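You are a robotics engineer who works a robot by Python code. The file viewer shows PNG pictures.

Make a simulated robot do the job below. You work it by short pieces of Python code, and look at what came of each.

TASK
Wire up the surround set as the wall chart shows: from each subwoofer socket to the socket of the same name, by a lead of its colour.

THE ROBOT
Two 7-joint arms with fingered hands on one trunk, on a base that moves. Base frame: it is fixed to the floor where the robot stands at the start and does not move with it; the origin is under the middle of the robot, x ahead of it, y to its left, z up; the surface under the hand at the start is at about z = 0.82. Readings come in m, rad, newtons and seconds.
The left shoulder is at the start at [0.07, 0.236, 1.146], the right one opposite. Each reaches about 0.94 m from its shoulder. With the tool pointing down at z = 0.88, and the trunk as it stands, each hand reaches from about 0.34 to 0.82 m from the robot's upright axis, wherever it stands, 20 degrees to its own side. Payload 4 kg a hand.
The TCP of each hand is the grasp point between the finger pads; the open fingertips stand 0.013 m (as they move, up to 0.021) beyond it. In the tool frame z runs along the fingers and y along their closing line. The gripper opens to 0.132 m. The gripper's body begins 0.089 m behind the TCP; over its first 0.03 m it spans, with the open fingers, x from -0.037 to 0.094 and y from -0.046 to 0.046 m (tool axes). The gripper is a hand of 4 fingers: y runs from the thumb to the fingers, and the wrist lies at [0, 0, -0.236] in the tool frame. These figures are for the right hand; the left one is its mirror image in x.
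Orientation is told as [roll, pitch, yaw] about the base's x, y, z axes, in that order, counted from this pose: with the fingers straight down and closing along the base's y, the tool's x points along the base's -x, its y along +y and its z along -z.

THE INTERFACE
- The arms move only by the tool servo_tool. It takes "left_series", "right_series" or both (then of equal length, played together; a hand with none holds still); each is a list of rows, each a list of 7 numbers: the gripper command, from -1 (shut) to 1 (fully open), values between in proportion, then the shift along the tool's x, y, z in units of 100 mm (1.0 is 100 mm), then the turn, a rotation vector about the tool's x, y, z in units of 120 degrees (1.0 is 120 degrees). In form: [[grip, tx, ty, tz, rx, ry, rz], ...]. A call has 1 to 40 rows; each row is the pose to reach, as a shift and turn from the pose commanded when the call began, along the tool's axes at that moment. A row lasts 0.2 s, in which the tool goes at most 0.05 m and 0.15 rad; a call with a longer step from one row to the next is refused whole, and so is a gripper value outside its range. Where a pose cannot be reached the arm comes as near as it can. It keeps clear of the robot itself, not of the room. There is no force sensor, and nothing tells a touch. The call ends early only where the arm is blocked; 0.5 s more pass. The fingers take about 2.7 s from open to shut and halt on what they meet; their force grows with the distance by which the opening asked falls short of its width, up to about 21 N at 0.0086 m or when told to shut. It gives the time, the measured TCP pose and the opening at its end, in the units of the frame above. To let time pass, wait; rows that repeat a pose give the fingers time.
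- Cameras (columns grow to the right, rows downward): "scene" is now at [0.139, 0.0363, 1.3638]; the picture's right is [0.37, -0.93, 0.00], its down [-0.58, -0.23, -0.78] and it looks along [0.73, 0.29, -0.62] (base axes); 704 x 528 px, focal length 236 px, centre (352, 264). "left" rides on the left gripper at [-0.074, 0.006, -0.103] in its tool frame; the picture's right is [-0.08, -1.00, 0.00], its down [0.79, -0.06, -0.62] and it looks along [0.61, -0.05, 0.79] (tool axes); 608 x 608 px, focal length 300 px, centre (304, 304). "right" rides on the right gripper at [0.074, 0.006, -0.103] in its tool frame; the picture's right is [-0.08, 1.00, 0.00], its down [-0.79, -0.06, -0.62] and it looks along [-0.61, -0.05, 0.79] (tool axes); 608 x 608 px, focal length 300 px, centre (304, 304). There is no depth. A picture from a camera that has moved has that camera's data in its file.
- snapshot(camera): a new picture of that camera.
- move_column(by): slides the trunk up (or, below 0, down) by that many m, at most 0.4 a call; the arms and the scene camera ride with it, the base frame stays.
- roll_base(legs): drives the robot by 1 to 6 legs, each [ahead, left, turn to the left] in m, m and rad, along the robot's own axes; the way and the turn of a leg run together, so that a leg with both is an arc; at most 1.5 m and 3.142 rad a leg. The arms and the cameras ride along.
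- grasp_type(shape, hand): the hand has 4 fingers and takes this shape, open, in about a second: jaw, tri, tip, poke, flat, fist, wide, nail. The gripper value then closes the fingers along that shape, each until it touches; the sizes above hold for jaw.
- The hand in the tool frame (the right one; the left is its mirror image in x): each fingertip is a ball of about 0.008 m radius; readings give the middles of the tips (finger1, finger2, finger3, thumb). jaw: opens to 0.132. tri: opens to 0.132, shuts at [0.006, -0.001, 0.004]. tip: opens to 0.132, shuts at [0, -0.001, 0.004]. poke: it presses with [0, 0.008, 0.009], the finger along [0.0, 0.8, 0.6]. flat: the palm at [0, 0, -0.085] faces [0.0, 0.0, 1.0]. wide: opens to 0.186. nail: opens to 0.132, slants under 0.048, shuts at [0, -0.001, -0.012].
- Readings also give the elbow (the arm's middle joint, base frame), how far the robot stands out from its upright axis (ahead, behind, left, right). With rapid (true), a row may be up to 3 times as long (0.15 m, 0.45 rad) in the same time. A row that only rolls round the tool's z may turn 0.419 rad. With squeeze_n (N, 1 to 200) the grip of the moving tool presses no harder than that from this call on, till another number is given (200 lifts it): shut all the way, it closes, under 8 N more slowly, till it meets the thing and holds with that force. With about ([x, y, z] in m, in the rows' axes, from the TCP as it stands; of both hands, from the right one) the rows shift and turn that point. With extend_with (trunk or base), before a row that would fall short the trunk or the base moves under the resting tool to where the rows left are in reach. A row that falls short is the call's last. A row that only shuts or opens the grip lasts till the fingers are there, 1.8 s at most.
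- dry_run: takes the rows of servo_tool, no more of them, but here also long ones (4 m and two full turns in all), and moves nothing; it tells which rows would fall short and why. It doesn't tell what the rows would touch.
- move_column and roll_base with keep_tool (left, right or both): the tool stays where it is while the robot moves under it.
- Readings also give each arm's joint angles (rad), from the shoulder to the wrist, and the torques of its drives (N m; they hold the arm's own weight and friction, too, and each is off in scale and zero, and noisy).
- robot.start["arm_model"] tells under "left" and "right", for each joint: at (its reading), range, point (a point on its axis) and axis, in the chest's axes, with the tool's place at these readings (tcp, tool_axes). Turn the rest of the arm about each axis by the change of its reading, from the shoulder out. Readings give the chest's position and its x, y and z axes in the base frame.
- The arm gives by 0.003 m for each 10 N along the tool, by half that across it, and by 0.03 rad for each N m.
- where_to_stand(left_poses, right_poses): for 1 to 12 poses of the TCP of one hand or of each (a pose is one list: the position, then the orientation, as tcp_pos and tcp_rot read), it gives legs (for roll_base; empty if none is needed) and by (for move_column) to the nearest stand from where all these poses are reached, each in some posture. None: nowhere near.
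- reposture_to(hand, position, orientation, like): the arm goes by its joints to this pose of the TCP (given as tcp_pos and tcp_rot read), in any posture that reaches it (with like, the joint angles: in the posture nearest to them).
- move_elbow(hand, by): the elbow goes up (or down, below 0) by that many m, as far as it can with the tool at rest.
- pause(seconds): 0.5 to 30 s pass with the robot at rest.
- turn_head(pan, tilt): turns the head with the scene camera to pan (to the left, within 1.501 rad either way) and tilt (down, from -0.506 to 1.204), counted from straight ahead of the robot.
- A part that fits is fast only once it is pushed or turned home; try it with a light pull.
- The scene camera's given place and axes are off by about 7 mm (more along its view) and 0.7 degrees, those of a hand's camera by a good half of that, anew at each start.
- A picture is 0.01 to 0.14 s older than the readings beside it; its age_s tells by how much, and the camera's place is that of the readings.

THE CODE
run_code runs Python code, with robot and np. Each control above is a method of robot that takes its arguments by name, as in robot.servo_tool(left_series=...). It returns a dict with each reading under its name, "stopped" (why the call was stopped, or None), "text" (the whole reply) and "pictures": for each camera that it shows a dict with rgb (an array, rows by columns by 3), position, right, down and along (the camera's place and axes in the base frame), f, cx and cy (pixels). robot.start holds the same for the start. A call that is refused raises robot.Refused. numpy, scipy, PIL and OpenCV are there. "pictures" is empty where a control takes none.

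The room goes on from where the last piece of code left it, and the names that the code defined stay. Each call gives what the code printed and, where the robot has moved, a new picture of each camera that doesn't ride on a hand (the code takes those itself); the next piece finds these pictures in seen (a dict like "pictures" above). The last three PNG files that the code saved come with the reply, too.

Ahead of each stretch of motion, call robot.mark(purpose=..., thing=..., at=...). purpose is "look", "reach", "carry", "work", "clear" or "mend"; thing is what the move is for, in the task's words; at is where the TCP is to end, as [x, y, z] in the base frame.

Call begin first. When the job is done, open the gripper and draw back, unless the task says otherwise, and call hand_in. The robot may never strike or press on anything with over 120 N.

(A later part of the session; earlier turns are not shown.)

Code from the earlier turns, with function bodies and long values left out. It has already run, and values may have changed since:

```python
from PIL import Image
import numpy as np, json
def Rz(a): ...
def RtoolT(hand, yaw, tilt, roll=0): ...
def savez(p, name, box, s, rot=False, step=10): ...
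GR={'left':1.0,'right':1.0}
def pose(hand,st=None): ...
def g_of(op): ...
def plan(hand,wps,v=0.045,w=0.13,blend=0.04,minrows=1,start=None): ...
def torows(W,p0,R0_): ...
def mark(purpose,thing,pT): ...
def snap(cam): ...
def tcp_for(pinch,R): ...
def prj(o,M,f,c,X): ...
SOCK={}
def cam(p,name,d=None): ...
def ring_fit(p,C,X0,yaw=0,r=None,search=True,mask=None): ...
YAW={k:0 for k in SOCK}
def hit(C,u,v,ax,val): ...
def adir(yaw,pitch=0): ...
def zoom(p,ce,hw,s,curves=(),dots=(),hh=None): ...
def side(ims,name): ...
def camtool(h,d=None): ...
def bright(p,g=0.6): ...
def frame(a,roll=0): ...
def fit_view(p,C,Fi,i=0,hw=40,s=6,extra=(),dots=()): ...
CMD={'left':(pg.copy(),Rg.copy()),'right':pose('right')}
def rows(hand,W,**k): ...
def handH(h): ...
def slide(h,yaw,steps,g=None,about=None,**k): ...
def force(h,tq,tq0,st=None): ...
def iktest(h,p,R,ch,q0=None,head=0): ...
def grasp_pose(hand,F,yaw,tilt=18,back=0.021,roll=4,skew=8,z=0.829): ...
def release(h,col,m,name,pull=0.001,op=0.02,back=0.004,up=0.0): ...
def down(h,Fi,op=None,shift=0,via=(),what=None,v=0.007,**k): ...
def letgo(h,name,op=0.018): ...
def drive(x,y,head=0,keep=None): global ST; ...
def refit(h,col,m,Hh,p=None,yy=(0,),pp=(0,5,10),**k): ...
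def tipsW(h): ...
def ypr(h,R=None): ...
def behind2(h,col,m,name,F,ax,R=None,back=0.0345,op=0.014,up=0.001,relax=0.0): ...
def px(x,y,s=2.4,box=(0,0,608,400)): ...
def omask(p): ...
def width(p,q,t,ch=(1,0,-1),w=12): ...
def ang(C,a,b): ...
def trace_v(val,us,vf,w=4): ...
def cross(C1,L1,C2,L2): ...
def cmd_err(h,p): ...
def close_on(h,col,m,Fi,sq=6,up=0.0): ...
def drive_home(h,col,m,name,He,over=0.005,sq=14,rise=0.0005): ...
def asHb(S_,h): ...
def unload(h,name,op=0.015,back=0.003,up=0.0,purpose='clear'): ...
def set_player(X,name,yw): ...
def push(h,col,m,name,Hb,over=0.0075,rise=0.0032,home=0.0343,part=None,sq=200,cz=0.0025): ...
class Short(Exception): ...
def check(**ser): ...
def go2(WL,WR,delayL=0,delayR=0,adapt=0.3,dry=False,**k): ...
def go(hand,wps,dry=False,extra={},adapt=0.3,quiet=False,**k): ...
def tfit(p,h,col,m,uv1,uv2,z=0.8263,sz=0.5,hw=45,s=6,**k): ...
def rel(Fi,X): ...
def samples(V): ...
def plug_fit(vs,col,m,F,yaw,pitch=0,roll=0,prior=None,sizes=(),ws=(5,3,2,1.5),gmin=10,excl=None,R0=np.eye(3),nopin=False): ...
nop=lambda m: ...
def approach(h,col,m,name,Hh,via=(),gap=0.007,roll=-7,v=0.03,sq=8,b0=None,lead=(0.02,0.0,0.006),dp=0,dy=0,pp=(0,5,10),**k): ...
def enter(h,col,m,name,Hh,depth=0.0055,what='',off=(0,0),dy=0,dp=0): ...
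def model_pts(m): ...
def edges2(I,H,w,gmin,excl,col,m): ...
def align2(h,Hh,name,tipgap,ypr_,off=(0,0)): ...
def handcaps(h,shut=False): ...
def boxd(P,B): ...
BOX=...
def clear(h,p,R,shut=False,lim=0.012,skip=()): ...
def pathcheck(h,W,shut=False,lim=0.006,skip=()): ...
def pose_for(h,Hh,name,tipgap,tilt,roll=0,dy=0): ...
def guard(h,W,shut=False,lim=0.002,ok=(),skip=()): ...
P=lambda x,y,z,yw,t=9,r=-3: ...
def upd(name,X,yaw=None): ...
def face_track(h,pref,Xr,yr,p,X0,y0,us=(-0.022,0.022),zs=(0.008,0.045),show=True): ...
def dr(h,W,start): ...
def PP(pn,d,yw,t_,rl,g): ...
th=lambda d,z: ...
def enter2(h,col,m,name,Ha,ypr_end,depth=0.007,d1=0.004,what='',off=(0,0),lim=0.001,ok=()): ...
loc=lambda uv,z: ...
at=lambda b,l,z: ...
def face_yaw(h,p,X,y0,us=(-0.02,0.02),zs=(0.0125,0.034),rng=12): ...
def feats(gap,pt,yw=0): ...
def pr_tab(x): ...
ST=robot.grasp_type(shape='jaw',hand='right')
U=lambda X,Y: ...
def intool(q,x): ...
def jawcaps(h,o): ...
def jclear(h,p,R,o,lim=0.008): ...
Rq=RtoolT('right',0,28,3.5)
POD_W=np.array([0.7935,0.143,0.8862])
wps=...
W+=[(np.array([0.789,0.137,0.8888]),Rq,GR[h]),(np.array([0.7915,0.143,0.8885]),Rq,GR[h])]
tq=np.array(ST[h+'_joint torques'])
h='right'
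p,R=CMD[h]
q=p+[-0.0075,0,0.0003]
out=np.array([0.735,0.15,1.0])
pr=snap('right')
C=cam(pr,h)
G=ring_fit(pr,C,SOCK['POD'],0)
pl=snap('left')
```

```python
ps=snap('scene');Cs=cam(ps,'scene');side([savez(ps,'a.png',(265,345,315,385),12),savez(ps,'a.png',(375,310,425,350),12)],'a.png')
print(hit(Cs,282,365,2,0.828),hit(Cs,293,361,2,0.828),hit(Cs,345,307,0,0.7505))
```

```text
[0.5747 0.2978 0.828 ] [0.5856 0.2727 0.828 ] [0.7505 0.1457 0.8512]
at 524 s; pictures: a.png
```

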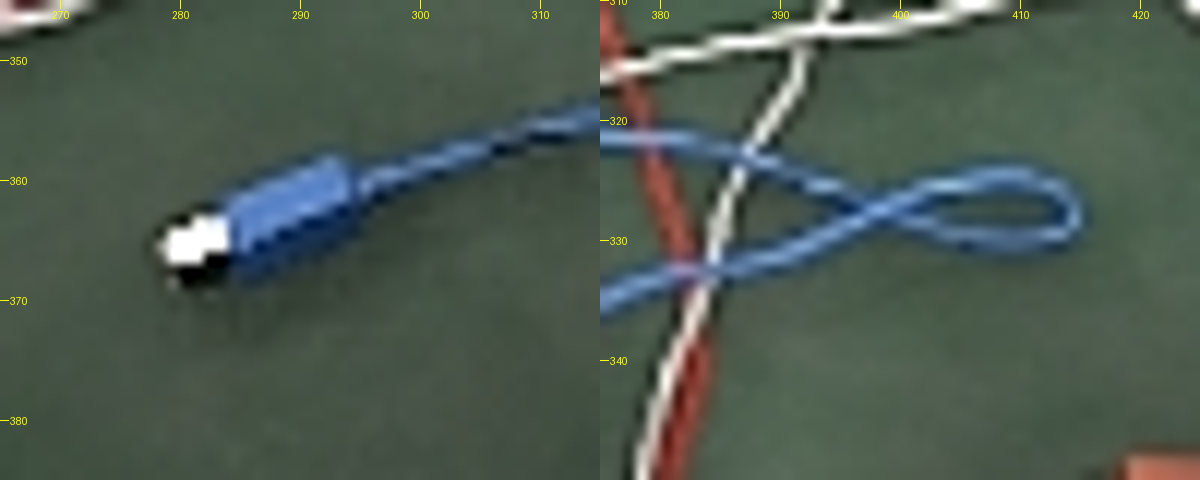

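```python
h='left';F=np.array([0.575,0.294,0.828]);yw=113
Sx=frame(adir(yw));pn=F-adir(yw)*0.02+Sx[:,1]*0.004;pn[2]=0.858
Rh=RtoolT(h,yw,14,-3);pg=tcp_for(pn,Rh)
wps=[(pg+[0.005,0.005,0.06],RtoolT(h,100,14,-3),g_of(0.03)),(pg,Rh,g_of(0.03))]
W=plan(h,wps,start=CMD[h]);guard(h,W)
mark('reach','blue lead, free plug',pg);go(h,wps)
pl=snap(h);C=cam(pl,h);print(prj(*C,F))
Image.fromarray(bright(pl,0.7)['rgb']).rotate(180).resize((1216,1216),Image.BICUBIC).save('a.png')
```

```text
Traceback (most recent call last):
  File "code278", line 7, in <module>
    mark('reach','blue lead, free plug',pg);go(h,wps)
                                            ~~^^^^^^^
  File "code144", line 22, in go
    ser={hand+'_series':torows(W[:40],*CMD[hand])};check(**ser)
                                                   ~~~~~^^^^^^^
  File "code144", line 5, in check
    if 'every row' not in t: raise Short(t.split('\n')[0][:400])
                             ^^^^^^^^^^^^^^^^^^^^^^^^^^^^^^^^^^^
Short: left hand would fall short: row 8, 9, 10, 11 (row 8: joint 5, 7 at its end (1 is at the shoulder); short by 0.016 m and 0.105 rad; another posture of the arm reaches the last pose; with extend_with the robot looks for a place from which the rows are in reach)
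at 524 s; pictures: scene
```

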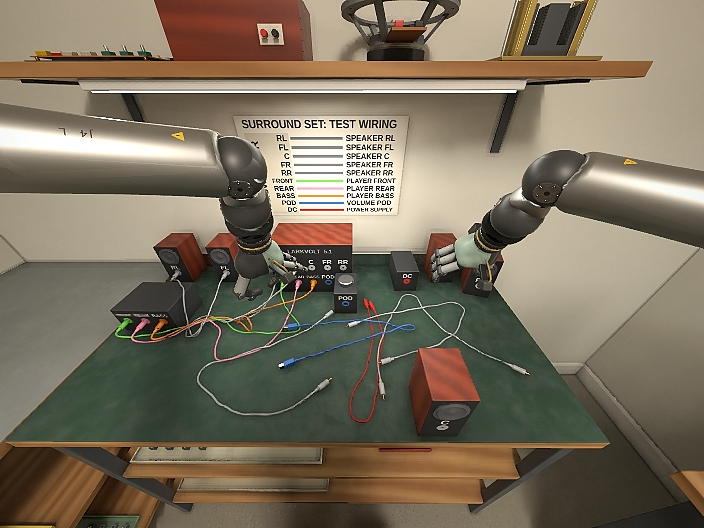

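```python
print([np.round(j['range'],2) for j in robot.start['arm_model']['left']['joints']] if 'joints' in robot.start['arm_model']['left'] else robot.start['arm_model']['left'].keys())
for h_,s_ in (('left',-1),('right',1)):
  for yw_ in (85,92,100,113):
    for t_ in (5,14):
        Rh=RtoolT(h_,yw_,t_,3*s_);pg=tcp_for([0.585,0.262,0.828],Rh)
        W=plan(h_,[(pg+[0.005,0.005,0.09],Rh,None),(pg,Rh,None)],start=CMD[h_])
        try: check(**{h_+'_series':torows(W,*CMD[h_])});print(h_,yw_,t_,'ok')
        except Exception as e: print(h_,yw_,t_,str(e)[:150])
```

```text
dict_keys(['at', 'range', 'point', 'axis', 'slides', 'tcp', 'tool_axes'])
left 85 5 ok
left 85 14 ok
left 92 5 ok
left 92 14 left hand would fall short: row 7, 8, 9 (row 7: joint 5, 7 at its end (1 is at the shoulder); short by 0.01 m and 0.017 rad; another posture of the ar
left 100 5 left hand would fall short: row 8, 9, 10, 11 (row 8: joint 5, 7 at its end (1 is at the shoulder); short by 0.009 m and 0.035 rad; another posture of 
left 100 14 left hand would fall short: row 8, 9, 10, 11 (row 8: joint 5, 7 at its end (1 is at the shoulder); short by 0.016 m and 0.07 rad; another posture of t
left 113 5 left hand would fall short: row 8, 9, 10, 11, 12 (row 8: joint 5, 7 at its end (1 is at the shoulder); short by 0.01 m and 0.07 rad; another posture o
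left 113 14 left hand would fall short: row 8, 9, 10, 11, 12 (row 8: joint 5, 7 at its end (1 is at the shoulder); short by 0.011 m and 0.087 rad; another posture
right 85 5 right hand would fall short: row 12, 13, 14, 15, 16 (row 12: the arm would meet the other arm; short by 0.006 m and 0.017 rad; the last pose is in rea
right 85 14 right hand would fall short: row 13, 14, 15, 16 (row 13: the arm would meet the other arm; short by 0.022 m and 0.07 rad; another posture of the arm r
right 92 5 right hand would fall short: row 13, 14, 15, 16, 17 (row 13: the arm would meet the other arm; short by 0.007 m and 0.017 rad; the last pose is in rea
right 92 14 right hand would fall short: row 13, 14, 15, 16 (row 13: the arm would meet the other arm; short by 0.017 m and 0.052 rad; another posture of the arm 
right 100 5 right hand would fall short: row 14, 15, 16, 17, 18 (row 14: the arm would meet the other arm; short by 0.008 m and 0.035 rad; the last pose is in rea
right 100 14 right hand would fall short: row 14, 15, 16, 17 (row 14: the arm would meet the other arm; short by 0.015 m and 0.052 rad; the last pose is in reach w
right 113 5 right hand would fall short: row 15, 16, 17, 18, 19 (row 15: the arm would meet the other arm; short by 0.007 m and 0.035 rad; the last pose is in rea
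right 113 14 right hand would fall short: row 16, 17, 18, 19 (row 16: the arm would meet the other arm; short by 0.012 m and 0.052 rad; the last pose is in reach w
at 524 s; pictures: scene
```

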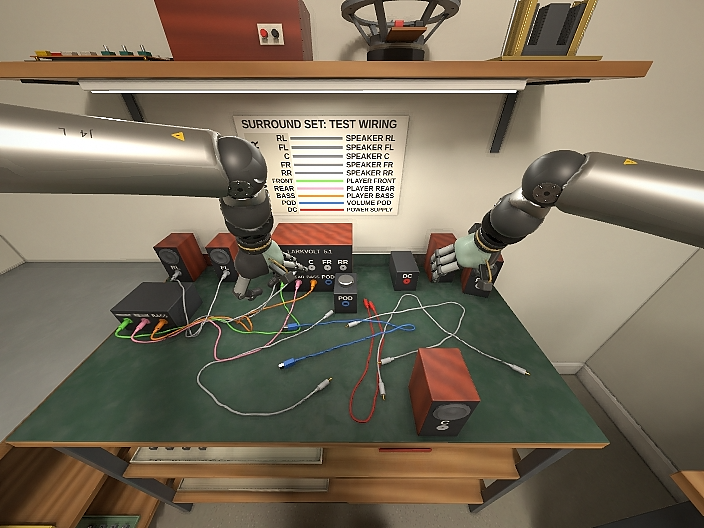

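```python
h='left';F=np.array([0.575,0.294,0.828]);yw=113
Sx=frame(adir(yw));pn=F-adir(yw)*0.02+[-0.005,0.002,0];pn[2]=0.856
Rh=RtoolT(h,86,12,-3);pg=tcp_for(pn,Rh)
wps=[(pg+[0.005,0.005,0.06],RtoolT(h,80,12,-3),g_of(0.03)),(pg,Rh,g_of(0.03))]
W=plan(h,wps,start=CMD[h]);guard(h,W)
mark('reach','blue lead, free plug',pg);go(h,wps)
pl=snap(h);C=cam(pl,h);print(prj(*C,F))
Image.fromarray(bright(pl,0.7)['rgb']).rotate(180).resize((1216,1216),Image.BICUBIC).save('a.png')
```

```text
left t 526.4 p [0.5797 0.2818 0.8463] open 0.0285 q [ 2.02  0.35 -2.14  1.95 -1.26  0.17  3.  ] elb [0.47 0.46 1.28] stopped None
  err [-0.9  2.3  1.2] [ 0.29  0.24 -0.05] tq [20.18  0.27  7.03 -2.3  -0.33 -0.23 -0.02]
[[324.2761 279.671 ]]
at 526 s; pictures: scene, a.png
```

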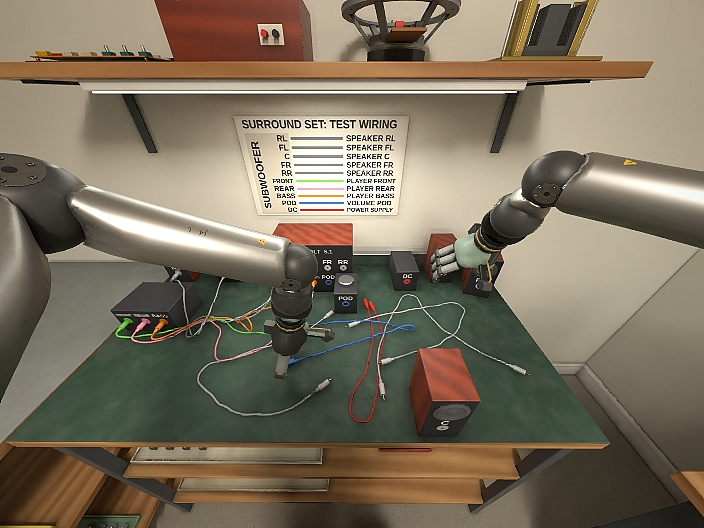

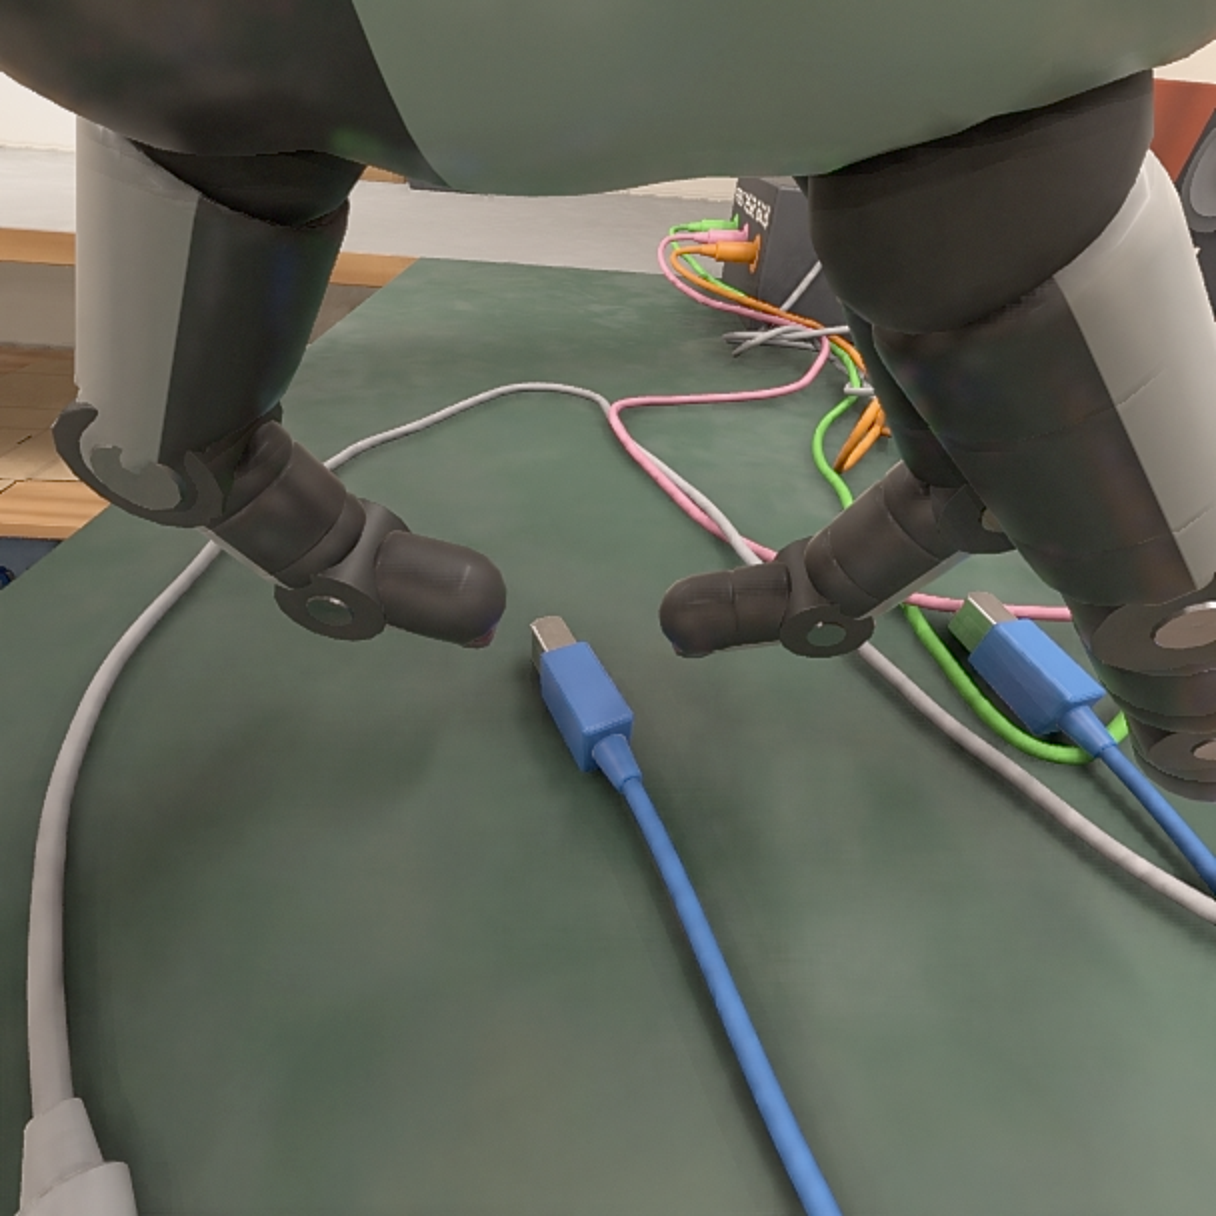

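```python
h='left';C=cam(pl,h);U=lambda X,Y:(608-X/2,608-Y/2)
mb=dict(w=0.016,h=0.011,wp=0.012,hp=0.007,L=0.025,Lp=0.012,r1=0.004,r2=0.0029,L2=0.01,b=0.0005,rp=0.003)
def bfit(p,h,uv1=None,uv2=None,roll=0,F=None,yw=None,sizes=(),hw=60,s=5,sr=3,**k):
    C=cam(p,h);zc=0.82+(mb['w'] if abs(roll)>45 else mb['h'])/2
    if F is None: F=hit(C,*uv1,2,zc);B=hit(C,*uv2,2,zc);yw=np.degrees(np.arctan2(*(F-B)[[1,0]]))
    def pr_(x):
        d=dict(w=mb['w']*1000,h=mb['h']*1000);d.update({k_:x[6+i] for i,k_ in enumerate(sizes)});r=np.radians(x[5])
        return [(x[2]-820-(abs(np.sin(r))*d['w']+abs(np.cos(r))*d['h'])/2)/0.5,x[4]/2,(x[5]-roll)/sr]
    Fi=plug_fit([(p,C)],'blue',mb,F,yw,roll=roll,prior=pr_,sizes=sizes,ws=(7,5,4,3,2,1.5),**k);print('blue',Fi['x'].round(1),Fi['n'],Fi['N'],Fi['sd'].round(1))
    Fi['im']=fit_view(p,C,Fi,0,hw,s);Fi['pic']=p;return Fi
B1=bfit(pl,h,U(563,665),U(608,745),90,sizes=('w','h','L','r1','r2','L2'))
B2=bfit(pl,h,U(1000,643),U(1072,715),90,sizes=('w','h','L','r1','r2','L2'))
side([B1['im'],B2['im']],'a.png');side([zoom(bright(pl,0.8),U(585,700),55,6),zoom(bright(pl,0.8),U(1030,670),55,6)],'b.png')
```

```text
blue [573.9 291.4 827.4 115.9   0.3  90.1  14.7  11.6  25.9   4.1   2.8  10. ] 156 180 [0.1 0.3 0.2 0.3 0.7 0.6 0.2 0.1 0.2 0.1 0.1 0.2]
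blue [691.4 309.1 827.5 101.4   0.8  90.4  14.8  11.8  26.3   4.    3.2   9.9] 185 200 [0.2 0.2 0.2 0.7 0.5 0.8 0.1 0.2 0.1 0.1 0.1 0.2]
at 526 s; pictures: a.png, b.png
```

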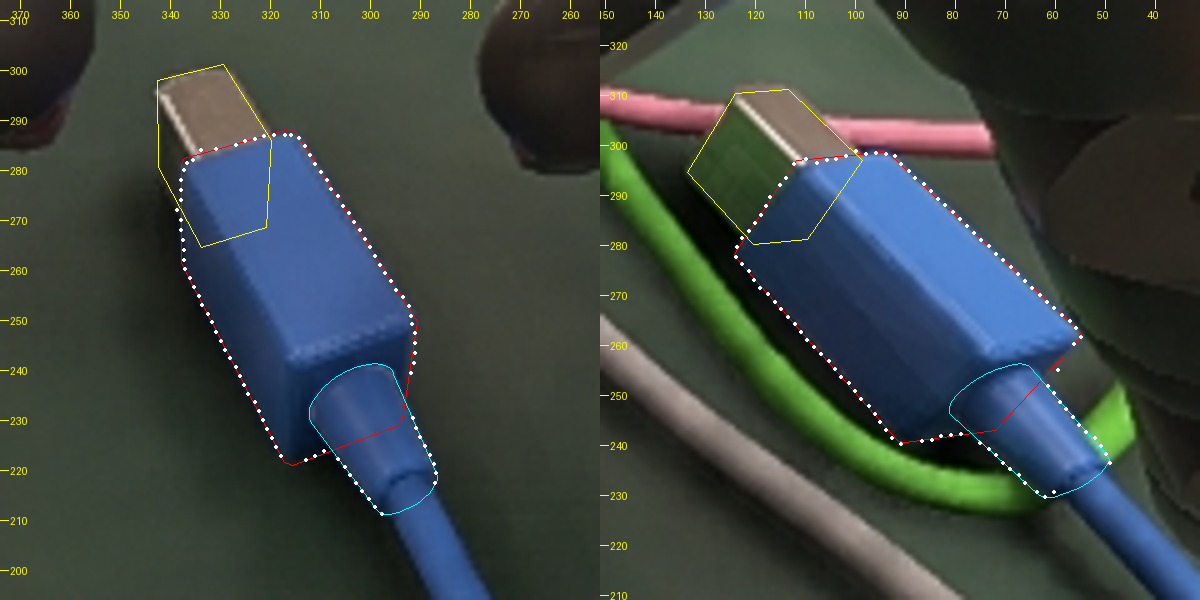

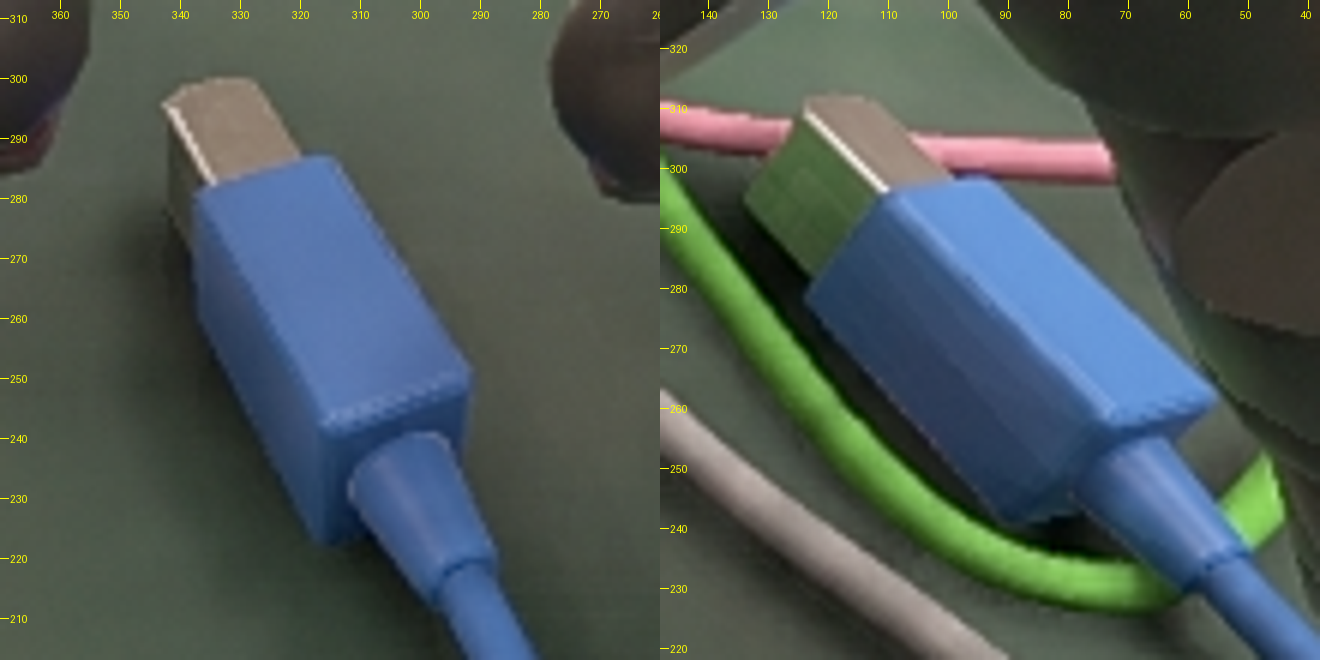

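```python
mb.update(w=0.0149,h=0.0118,L=0.0262,r1=0.004,r2=0.0029,L2=0.01)
def handpose(h,p):
    C=cam(p,h);o,M,f,c=camtool(h);Rw=C[1].T@M;return C[0]-Rw@o,Rw
def topple(h,Fi,tip,sgn,b=0.016,gapc=0.003):
    """tip: index of the pushing fingertip; sgn +1 tips the plug to its left"""
    pw,Rw=handpose(h,Fi['pic']);t=pw+Rw@np.array(ST[h+'_fingertips'])[tip];p,R=CMD[h];a=adir(Fi['x'][3]);l=frame(a)[:,1]*sgn
    piv=Fi['F']-a*b+l*0.0059;piv[2]=0.82;q=lambda x,z:p+(piv+l*x/1000+[0,0,z/1000]-t)
    W=plan(h,[(q(-20-gapc*1000,19),R),(q(-20-gapc*1000,11.5),R)],start=CMD[h],v=0.012,blend=0.004)
    W+=[(q(x,z),R,GR[h]) for x,z in [(-19.5,12.3),(-15.5,16.5),(-10,20),(-4,22.5)]]
    return W
h='left';W=topple(h,B1,1,1)
guard(h,W);check(left_series=torows(W,*CMD[h]));print(len(W))
mark('work','blue plug, laid flat',W[-1][0]);rows(h,W)
pl=snap(h);Image.fromarray(bright(pl,0.7)['rgb']).rotate(180).resize((912,912),Image.BICUBIC).save('a.png')
```

```text
9
t 528.8 err [ 1.1  0.9 -0.8] [-0.09  0.07 -0.17] open 0.0286 [ 0.0008  0.0228 -0.0108 -0.0003 -0.0246 -0.0126] tq [19.86 -0.78  7.57 -1.69 -0.33 -0.04 -0.03]
at 529 s; pictures: scene, a.png
```

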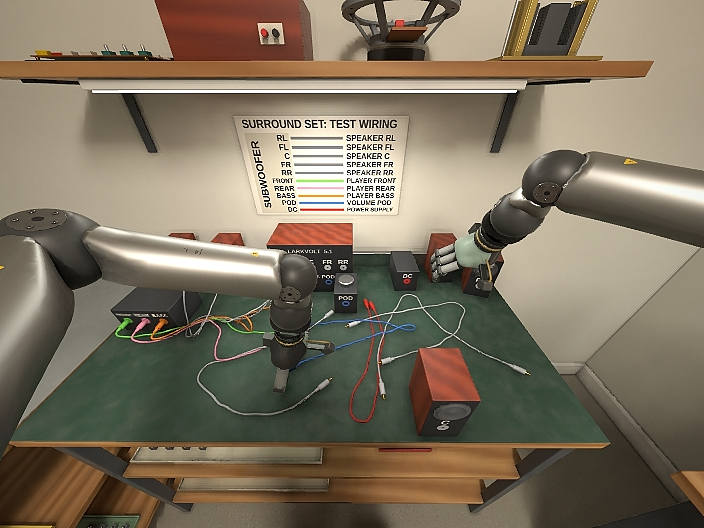

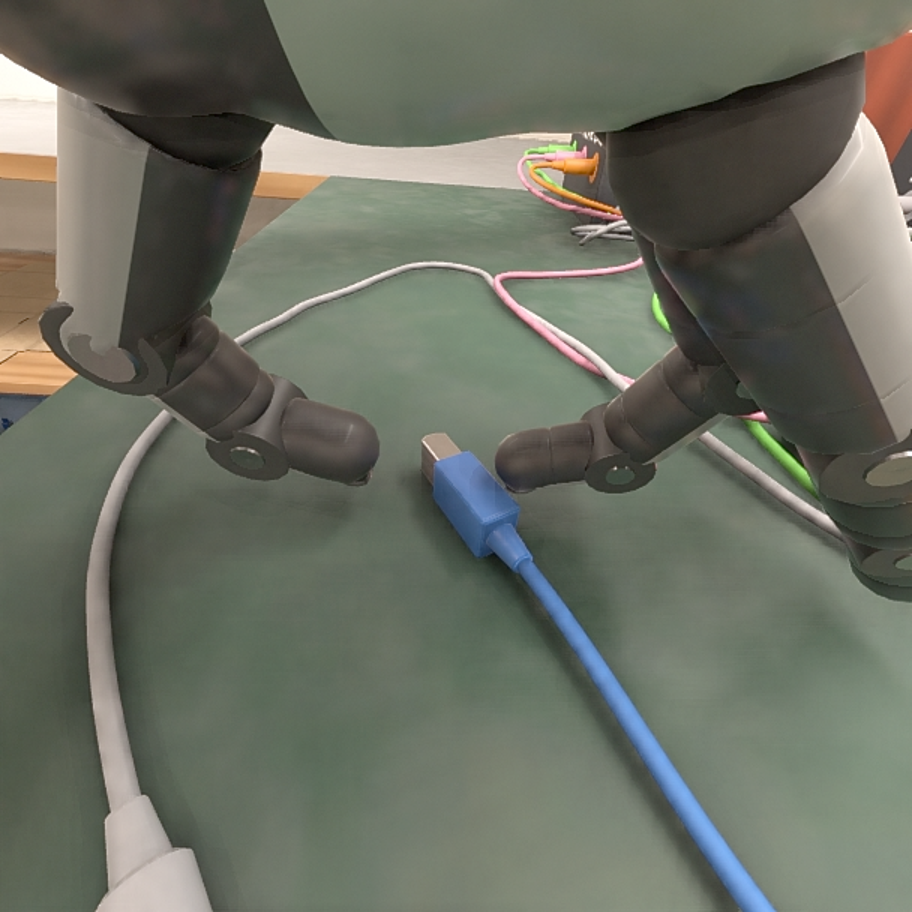

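```python
h='left';U3=lambda X,Y:(608-X/1.5,608-Y/1.5)
B1n=bfit(pl,h,U3(452,472),U3(497,533),90,sr=10)
pw,Rw=handpose(h,pl);print(pw+np.array(ST[h+'_fingertips'])@Rw.T)
side([B1n['im'],zoom(bright(pl,0.8),U3(480,500),60,5)],'a.png')
```

```text
blue [560.7 286.5 827.3 119.2  -0.5  89.1] 179 206 [0.  0.2 0.1 0.2 0.4 0.4]
[[0.6577 0.2478 0.8417]
 [0.58   0.2768 0.8419]
 [0.6594 0.2939 0.8511]
 [0.5326 0.2789 0.8411]]
at 529 s; pictures: a.png
```

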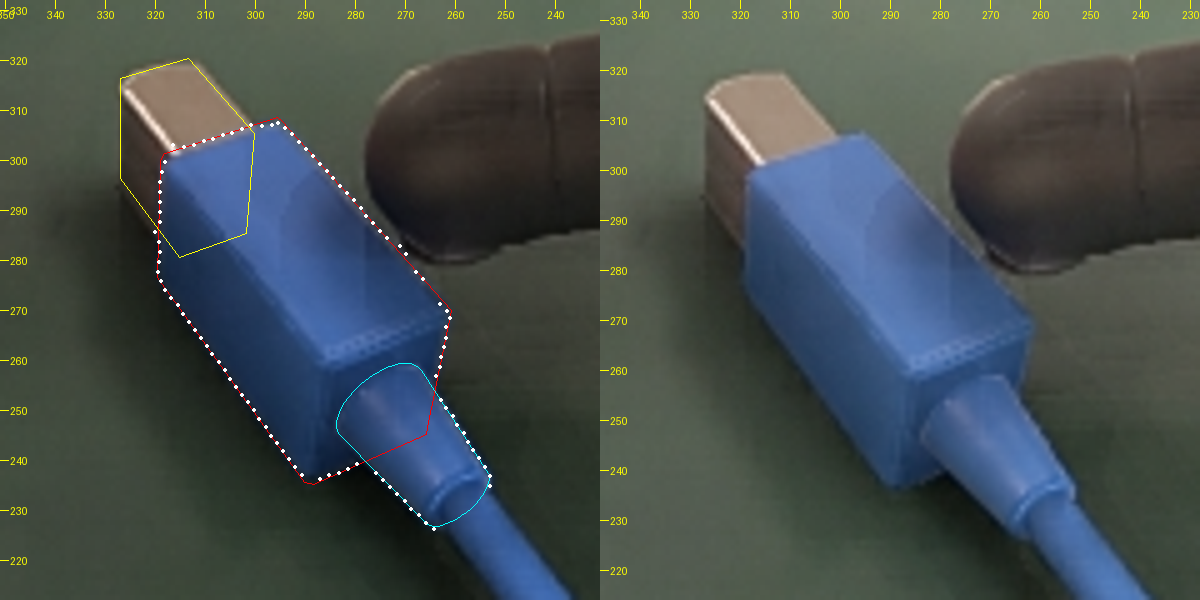

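```python
def rollover(h,Fi,tip,sgn,b=0.014,press=2.3):
    """fingertip pressed on the top edge, drawn toward its own side; sgn +1: to the plug's left"""
    pw,Rw=handpose(h,Fi['pic']);T=pw+np.array(ST[h+'_fingertips'])@Rw.T;t=T[tip];inw=T[4-tip]-t;inw[2]=0;inw/=np.linalg.norm(inw)
    nail=t+inw*0.005-[0,0,0.008];p,R=CMD[h];a=adir(Fi['x'][3]);l=frame(a)[:,1]*sgn
    piv=Fi['F']-a*b+l*0.0059;piv[2]=0.82;q=lambda x,z:p+(piv+l*x/1000+[0,0,z/1000]-nail)
    return q,R,(nail-piv)@l*1000,(nail[2]-0.82)*1000
h='left';q,R,x0,z0=rollover(h,B1n,1,-1);print(x0,z0)
W=[(q(x,z),R,GR[h]) for x,z in [(x0+0.5,18),(-3,18.5),(-3,15),(-3,12.5),(0,12.7),(3,12.4),(6,11.4),(9,9.8),(13,8.5)]]
guard(h,W);check(left_series=torows(W,*CMD[h]))
mark('mend','blue plug, laid flat',W[-1][0]);rows(h,W)
pl=snap(h);Image.fromarray(bright(pl,0.7)['rgb']).rotate(180).resize((912,912),Image.BICUBIC).save('a.png')
```

```text
1.9153093998496746 13.942842551918911
Traceback (most recent call last):
  File "code284", line 10, in <module>
    guard(h,W);check(left_series=torows(W,*CMD[h]))
               ~~~~~^^^^^^^^^^^^^^^^^^^^^^^^^^^^^^^
  File "code144", line 5, in check
    if 'every row' not in t: raise Short(t.split('\n')[0][:400])
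                             ^^^^^^^^^^^^^^^^^^^^^^^^^^^^^^^^^^^
Short: left hand would fall short: row 2, 3, 4 (row 2: joint 5, 7 at its end (1 is at the shoulder); short by 0.007 m and 0.0 rad; another posture of the arm reaches the last pose; with extend_with the robot looks for a place from which the rows are in reach)
at 529 s; pictures: scene
```

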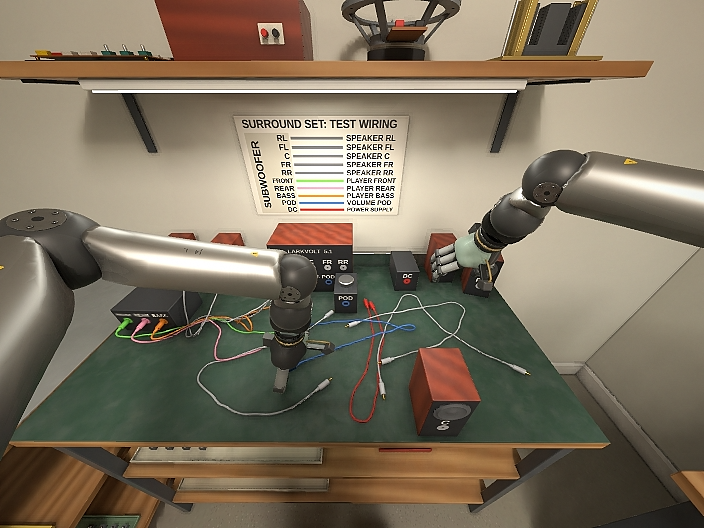

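```python
h='left';q,R,x0,z0=rollover(h,B1n,1,-1)
tt=np.array(ST[h+'_fingertips'])[1];tt=tt+[0,-0.005,0.008];Rn=Rz(np.radians(-6))@R;dq=R@tt-Rn@tt
W=[(q(x,z)+dq,Rn,GR[h]) for x,z in [(x0+0.5,18),(-3,18.5),(-3,15),(-3,12.5),(0,12.7),(3,12.4),(6,11.4),(9,9.8),(13,8.5)]]
guard(h,W);check(left_series=torows(W,*CMD[h]))
mark('mend','blue plug, laid flat',W[-1][0]);rows(h,W)
pl=snap(h);Image.fromarray(bright(pl,0.7)['rgb']).rotate(180).resize((912,912),Image.BICUBIC).save('a.png')
```

```text
t 531.1 err [-0.3  0.3 -0.2] [-0.01 -0.22 -0.02] open 0.0318 [-0.0004  0.0258 -0.0094 -0.0003 -0.0246 -0.0126] tq [19.31  0.33  7.73 -1.51 -0.47 -0.17  0.08]
at 531 s; pictures: scene, a.png
```

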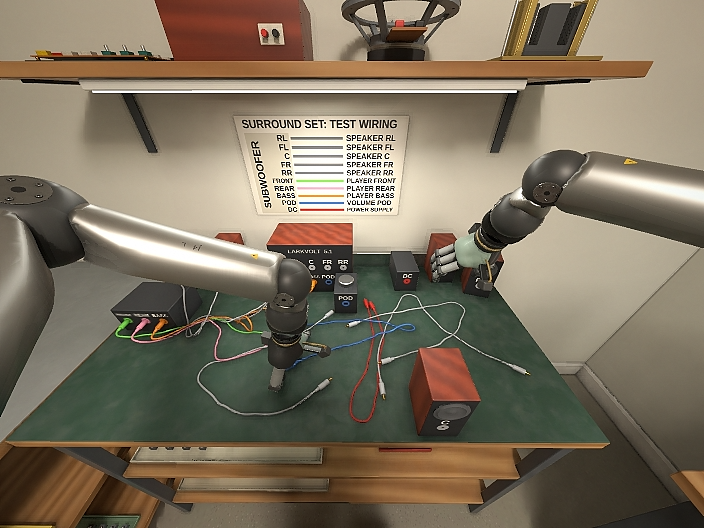

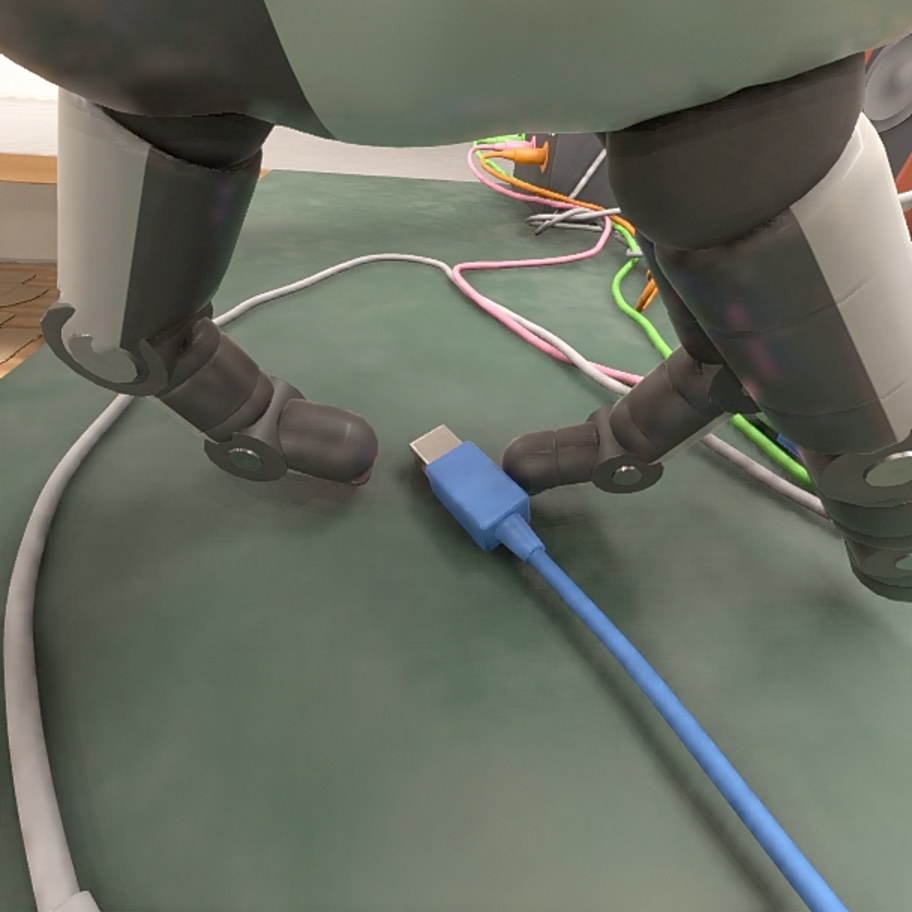

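```python
h='left'
for r0 in (0,-15,-30):
    B1n=bfit(pl,h,U3(448,465),U3(507,525),r0,sr=30)
    if r0==0 or B1n['n']>Bb['n']: Bb=B1n
B1n=Bb
pw,Rw=handpose(h,pl);print(pw+np.array(ST[h+'_fingertips'])@Rw.T)
side([B1n['im'],zoom(bright(pl,0.8),U3(480,500),60,5)],'a.png')
```

```text
blue [568.7 290.4 827.2 118.   -0.  -16.6] 204 226 [0.  0.1 0.1 0.3 0.5 0.4]
blue [568.7 290.4 827.2 118.   -0.1 -16.7] 203 224 [0.  0.1 0.1 0.3 0.5 0.4]
blue [568.7 290.4 827.2 118.   -0.1 -16.8] 205 224 [0.  0.1 0.1 0.3 0.4 0.4]
[[0.6623 0.2456 0.8358]
 [0.5907 0.2808 0.8341]
 [0.6685 0.2913 0.8453]
 [0.5409 0.289  0.8343]]
at 531 s; pictures: a.png
```

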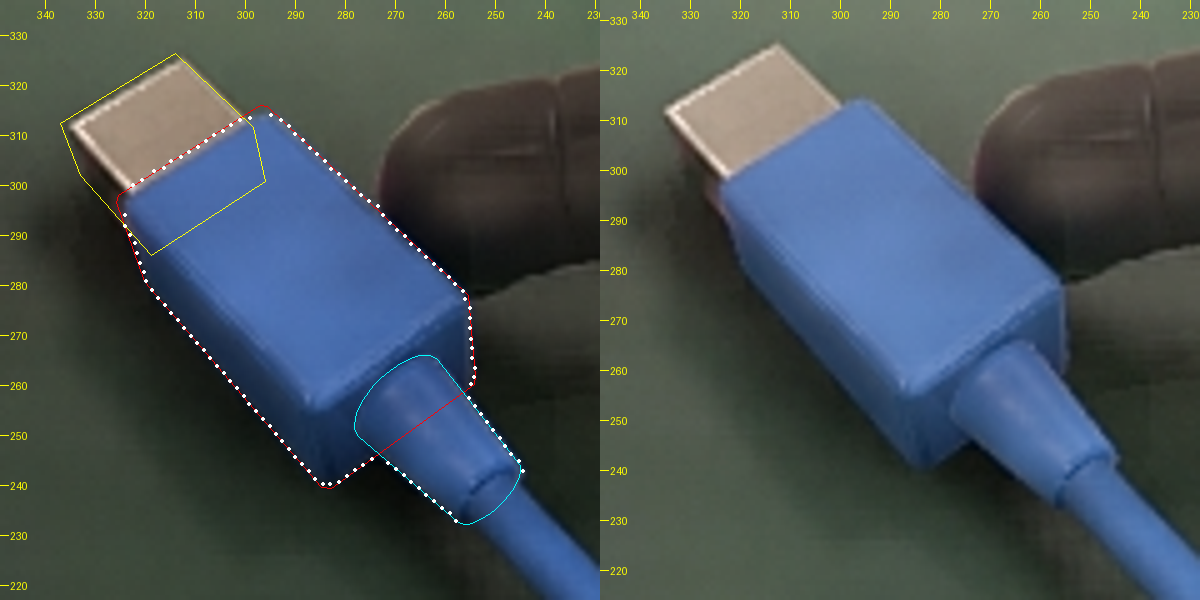

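```python
h='left';pw,Rw=handpose(h,pl);p,R=CMD[h];e=p-pw;F=np.array([0.570,0.291,0.])
def fpose(yw,b,lat,z,op):
    tt=np.array([0,0.0085+op/2,-0.0108]);return (F+frame(adir(yw))@np.array([-b,lat,0])/1000+[0,0,0.82+z/1000]-R@tt+e,R,g_of(op))
W=[fpose(118,20,-18,14,0.0286),fpose(118,28,-19,12,0.0286),fpose(118,35,-15,9.7,0.0286),fpose(116,34.5,-11.5,9.5,0.0286),fpose(108,34,-11.3,9.5,0.026),fpose(99,34,-11.3,9.5,0.023),fpose(90,34,-11.3,9.5,0.02),fpose(86,34,-11.3,9.5,0.018),fpose(86,35,-16,9.5,0.018)]
guard(h,W);check(left_series=torows(W,*CMD[h]))
mark('reach','blue lead, free plug',W[-1][0]);rows(h,W)
pl=snap(h);B1n=bfit(pl,h,F=F+[0,0,0.826],yw=90,sr=10);pw,Rw=handpose(h,pl);print(pw+np.array(ST[h+'_fingertips'])@Rw.T)
side([B1n['im'],zoom(bright(pl,0.7),(304,290),150,2)],'a.png')
```

```text
t 533.5 err [ 0.3 -0.1  0.6] [-0.29 -0.85  0.07] open 0.0125 [-0.0006  0.012  -0.0114 -0.0001 -0.0161 -0.012 ] tq [18.03 -0.4   6.54 -2.25 -0.13 -0.03 -0.02]
blue [566.8 287.3 826.1  95.9  -0.8  -2. ] 40 66 [0.1 0.4 0.2 0.3 0.5 1.1]
[[0.6551 0.2217 0.8254]
 [0.5789 0.2557 0.8317]
 [0.6595 0.2668 0.8323]
 [0.5513 0.2608 0.8306]]
at 534 s; pictures: scene, a.png
```

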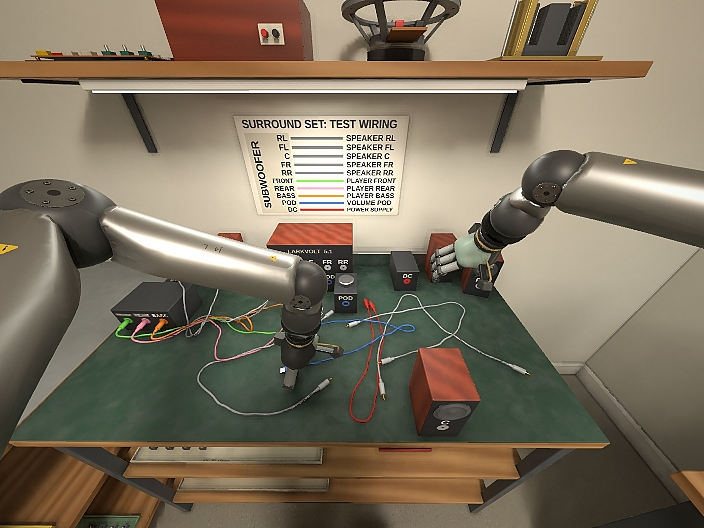

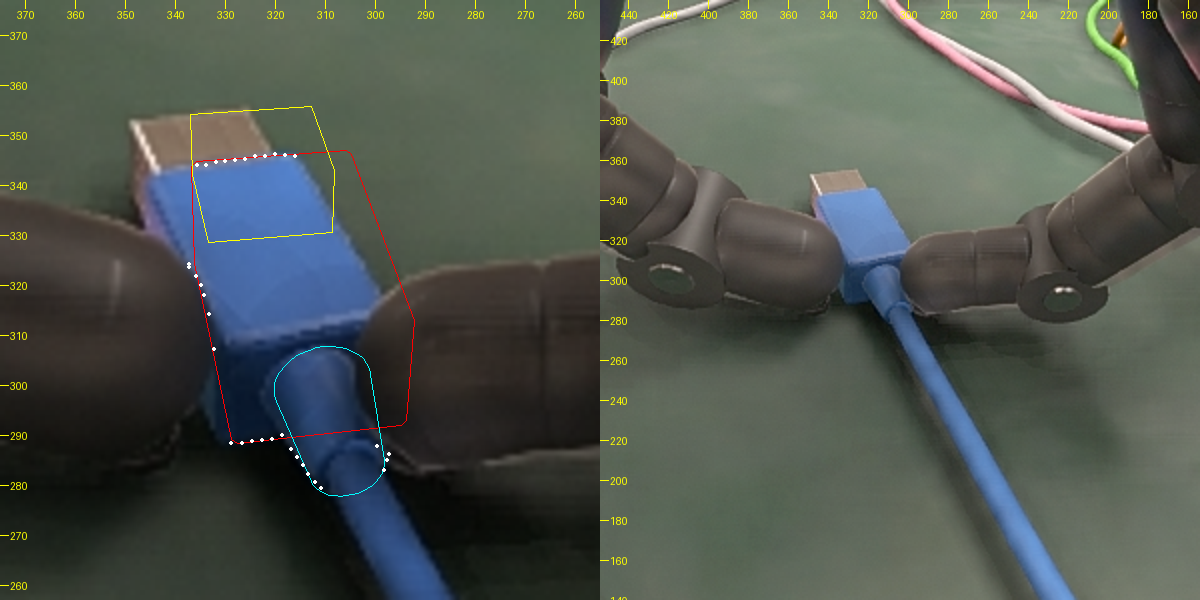

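```python
h='left';C=cam(pl,h);tips=pw+np.array(ST[h+'_fingertips'])[[1,3]]@Rw.T;ce=prj(*C,tips);rad=np.array([0.009,0.0098])*300/((tips-C[0])@C[1][2]);ex_=lambda Q:(np.linalg.norm(Q[:,None]-ce[None],axis=2)<rad+1.5).any(1)
B1n=bfit(pl,h,(329,336),(315,302),0,sr=10,excl=ex_)
print((frame(adir(B1n['x'][3])).T@(tips-B1n['F']).T).T*1000,ypr(h),ST[h+'_fingertips'],GR[h],g_of(0.018))
side([B1n['im'],Image.fromarray(bright(pl,0.7)['rgb']).rotate(180)],'a.png')
```

```text
blue [561.8 286.9 825.6 104.   -1.7   0.3] 82 99 [0.1 0.3 0.2 0.3 0.4 0.9]
[[-34.3752  -9.0338   6.0847]
 [-22.6981  16.5123   4.9602]] [80.1 11.9 -3.8] [[-0.0231, 0.0923, -0.0044], [-0.0006, 0.012, -0.0114], [0.0226, 0.0894, -0.0019], [-0.0001, -0.0161, -0.012]] -0.7272727272727273 -0.7272727272727273
at 534 s; pictures: a.png
```

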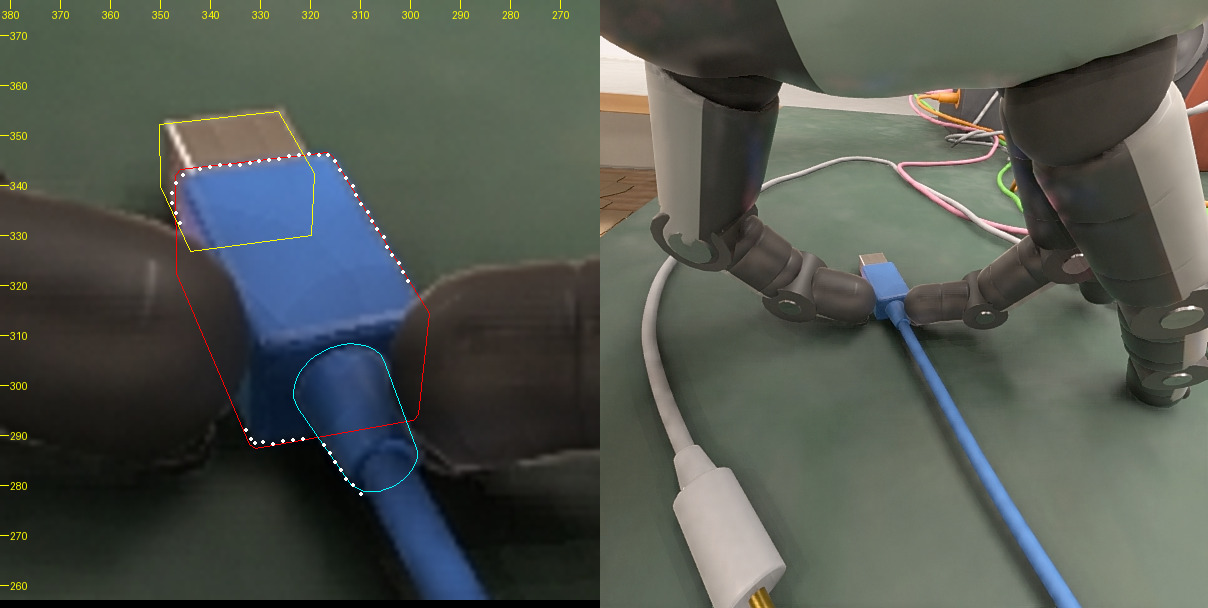

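```python
h='left';p,R=CMD[h];pw,Rw=handpose(h,pl);e=p-pw;mid=tips.mean(0);print(mid)
Rn=RtoolT(h,83,12,-5.5);tm=np.array([0,-0.002,-0.0117]);a=adir(88)
def hp(m_,g): return (m_-Rn@tm+e,Rn,g)
m0=np.r_[mid[:2],0.8292]
W=[hp(m0-a*0.002,GR[h]),hp(m0-a*0.003,g_of(0.012)),hp(m0-a*0.0055,g_of(0.007)),hp(m0-a*0.007,-1),hp(m0-a*0.007,-1)]
check(left_series=torows(W,*CMD[h]));mark('reach','blue lead, free plug',W[-1][0]);rows(h,W,squeeze_n=5)
pl=snap(h);pw,Rw=handpose(h,pl);print(pw+np.array(ST[h+'_fingertips'])@Rw.T)
side([zoom(bright(pl,0.8),(315,315),60,5),zoom(bright(pl,0.7),(304,290),150,2)],'a.png')
```

```text
[0.5651 0.2583 0.8312]
t 535.9 err [ 1.2 -0.8  0.7] [-0.23 -0.31  0.06] open 0.0052 [-0.0004  0.0081 -0.0136  0.0004 -0.0122 -0.0138] tq [18.1  -0.55  7.69 -0.33 -0.07  0.2  -0.1 ]
[[0.6546 0.2187 0.8271]
 [0.5748 0.2483 0.8324]
 [0.6572 0.2638 0.8338]
 [0.5548 0.2515 0.8306]]
at 536 s; pictures: scene, a.png
```

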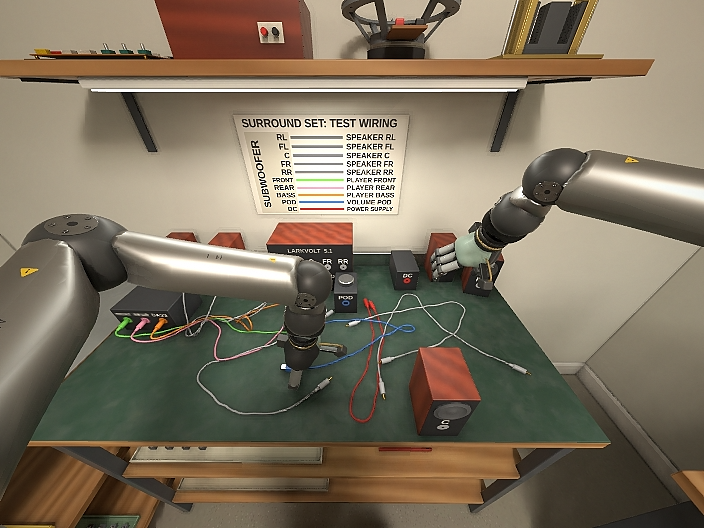

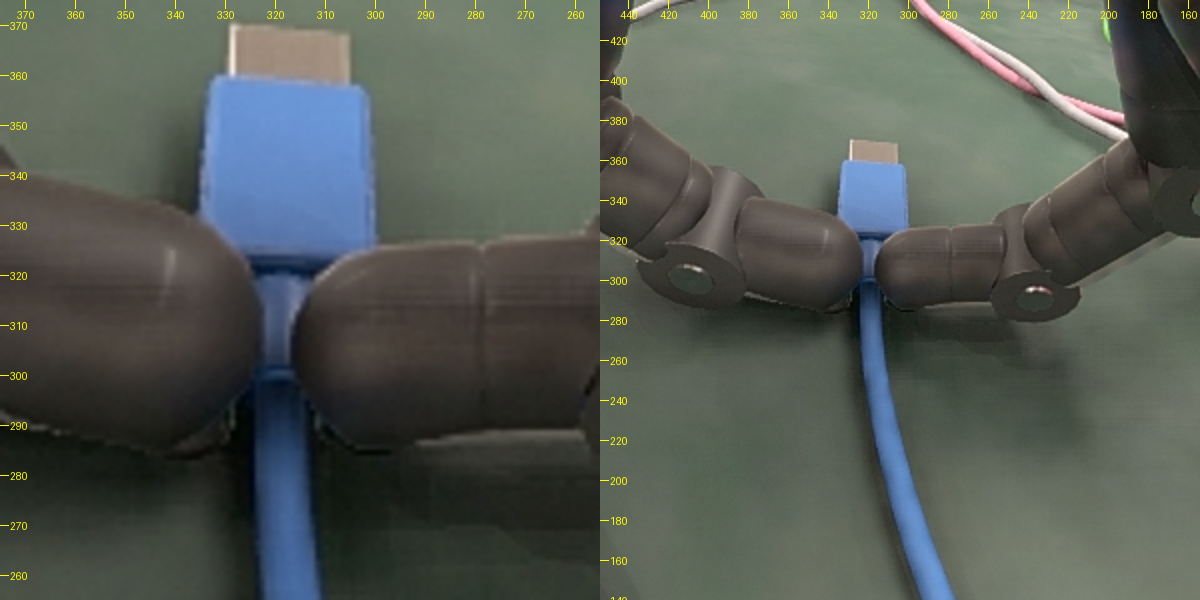

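```python
def tipex(h,p):
    C=cam(p,h);pw,Rw=handpose(h,p);tips=pw+np.array(ST[h+'_fingertips'])[[1,3]]@Rw.T;ce=prj(*C,tips);rad=np.array([0.009,0.0098])*300/((tips-C[0])@C[1][2])
    return tips,(lambda Q:(np.linalg.norm(Q[:,None]-ce[None],axis=2)<rad+1.5).any(1))
h='left';tips,ex_=tipex(h,pl)
B1n=bfit(pl,h,(317,353),(318,314),0,sr=10,excl=ex_)
print((frame(adir(B1n['x'][3])).T@(tips-B1n['F']).T).T*1000,ypr(h))
side([B1n['im']],'a.png')
```

```text
blue [566.9 287.5 826.2  88.5  -0.7  -1.2] 81 85 [0.1 0.3 0.2 0.3 0.7 0.7]
[[-38.9392  -8.981    6.1126]
 [-36.3215  11.0899   4.3588]] [83.1 11.8 -5.8]
at 536 s; pictures: a.png
```

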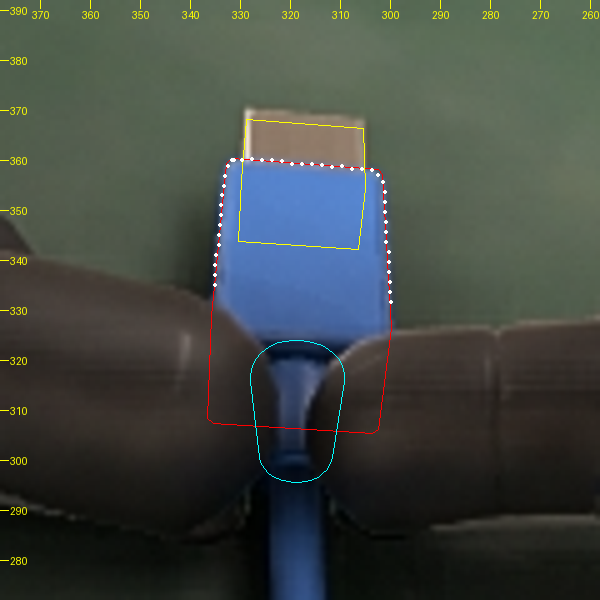

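```python
h='left';p,R=CMD[h];a=adir(86);l=frame(a)[:,1];q=p+a*0.0032-l*0.0005+[0,0,-0.0028]
mark('reach','blue lead, free plug',q)
rows(h,[(p,R,g_of(0.010)),(q,R,g_of(0.010)),(q,R,-1),(q,R,-1)],squeeze_n=7)
pl=snap(h);tips,ex_=tipex(h,pl);print(tips)
B1n=bfit(pl,h,F=B1n['F'],yw=87,sr=10,excl=ex_)
print((frame(adir(B1n['x'][3])).T@(tips-B1n['F']).T).T*1000,ypr(h))
side([B1n['im'],zoom(bright(pl,0.8),(315,315),60,5)],'a.png')
```

```text
t 537.8 err [ 1.2 -1.8  3.2] [-0.13  0.13 -0.19] open 0.0024 [ 0.0007  0.0067 -0.0112  0.0003 -0.0112 -0.0139] tq [18.01 -0.32  6.54 -1.92 -0.26 -0.63  0.04]
[[0.5733 0.2514 0.8291]
 [0.5553 0.2527 0.8299]]
blue [570.9 294.6 826.4  83.6  -0.8  -2.5] 62 93 [0.1 0.4 0.2 0.3 0.7 0.8]
[[-42.7612  -7.2041   2.6318]
 [-43.4673  10.8678   3.5073]] [82.8 11.9 -5.4]
at 538 s; pictures: scene, a.png
```

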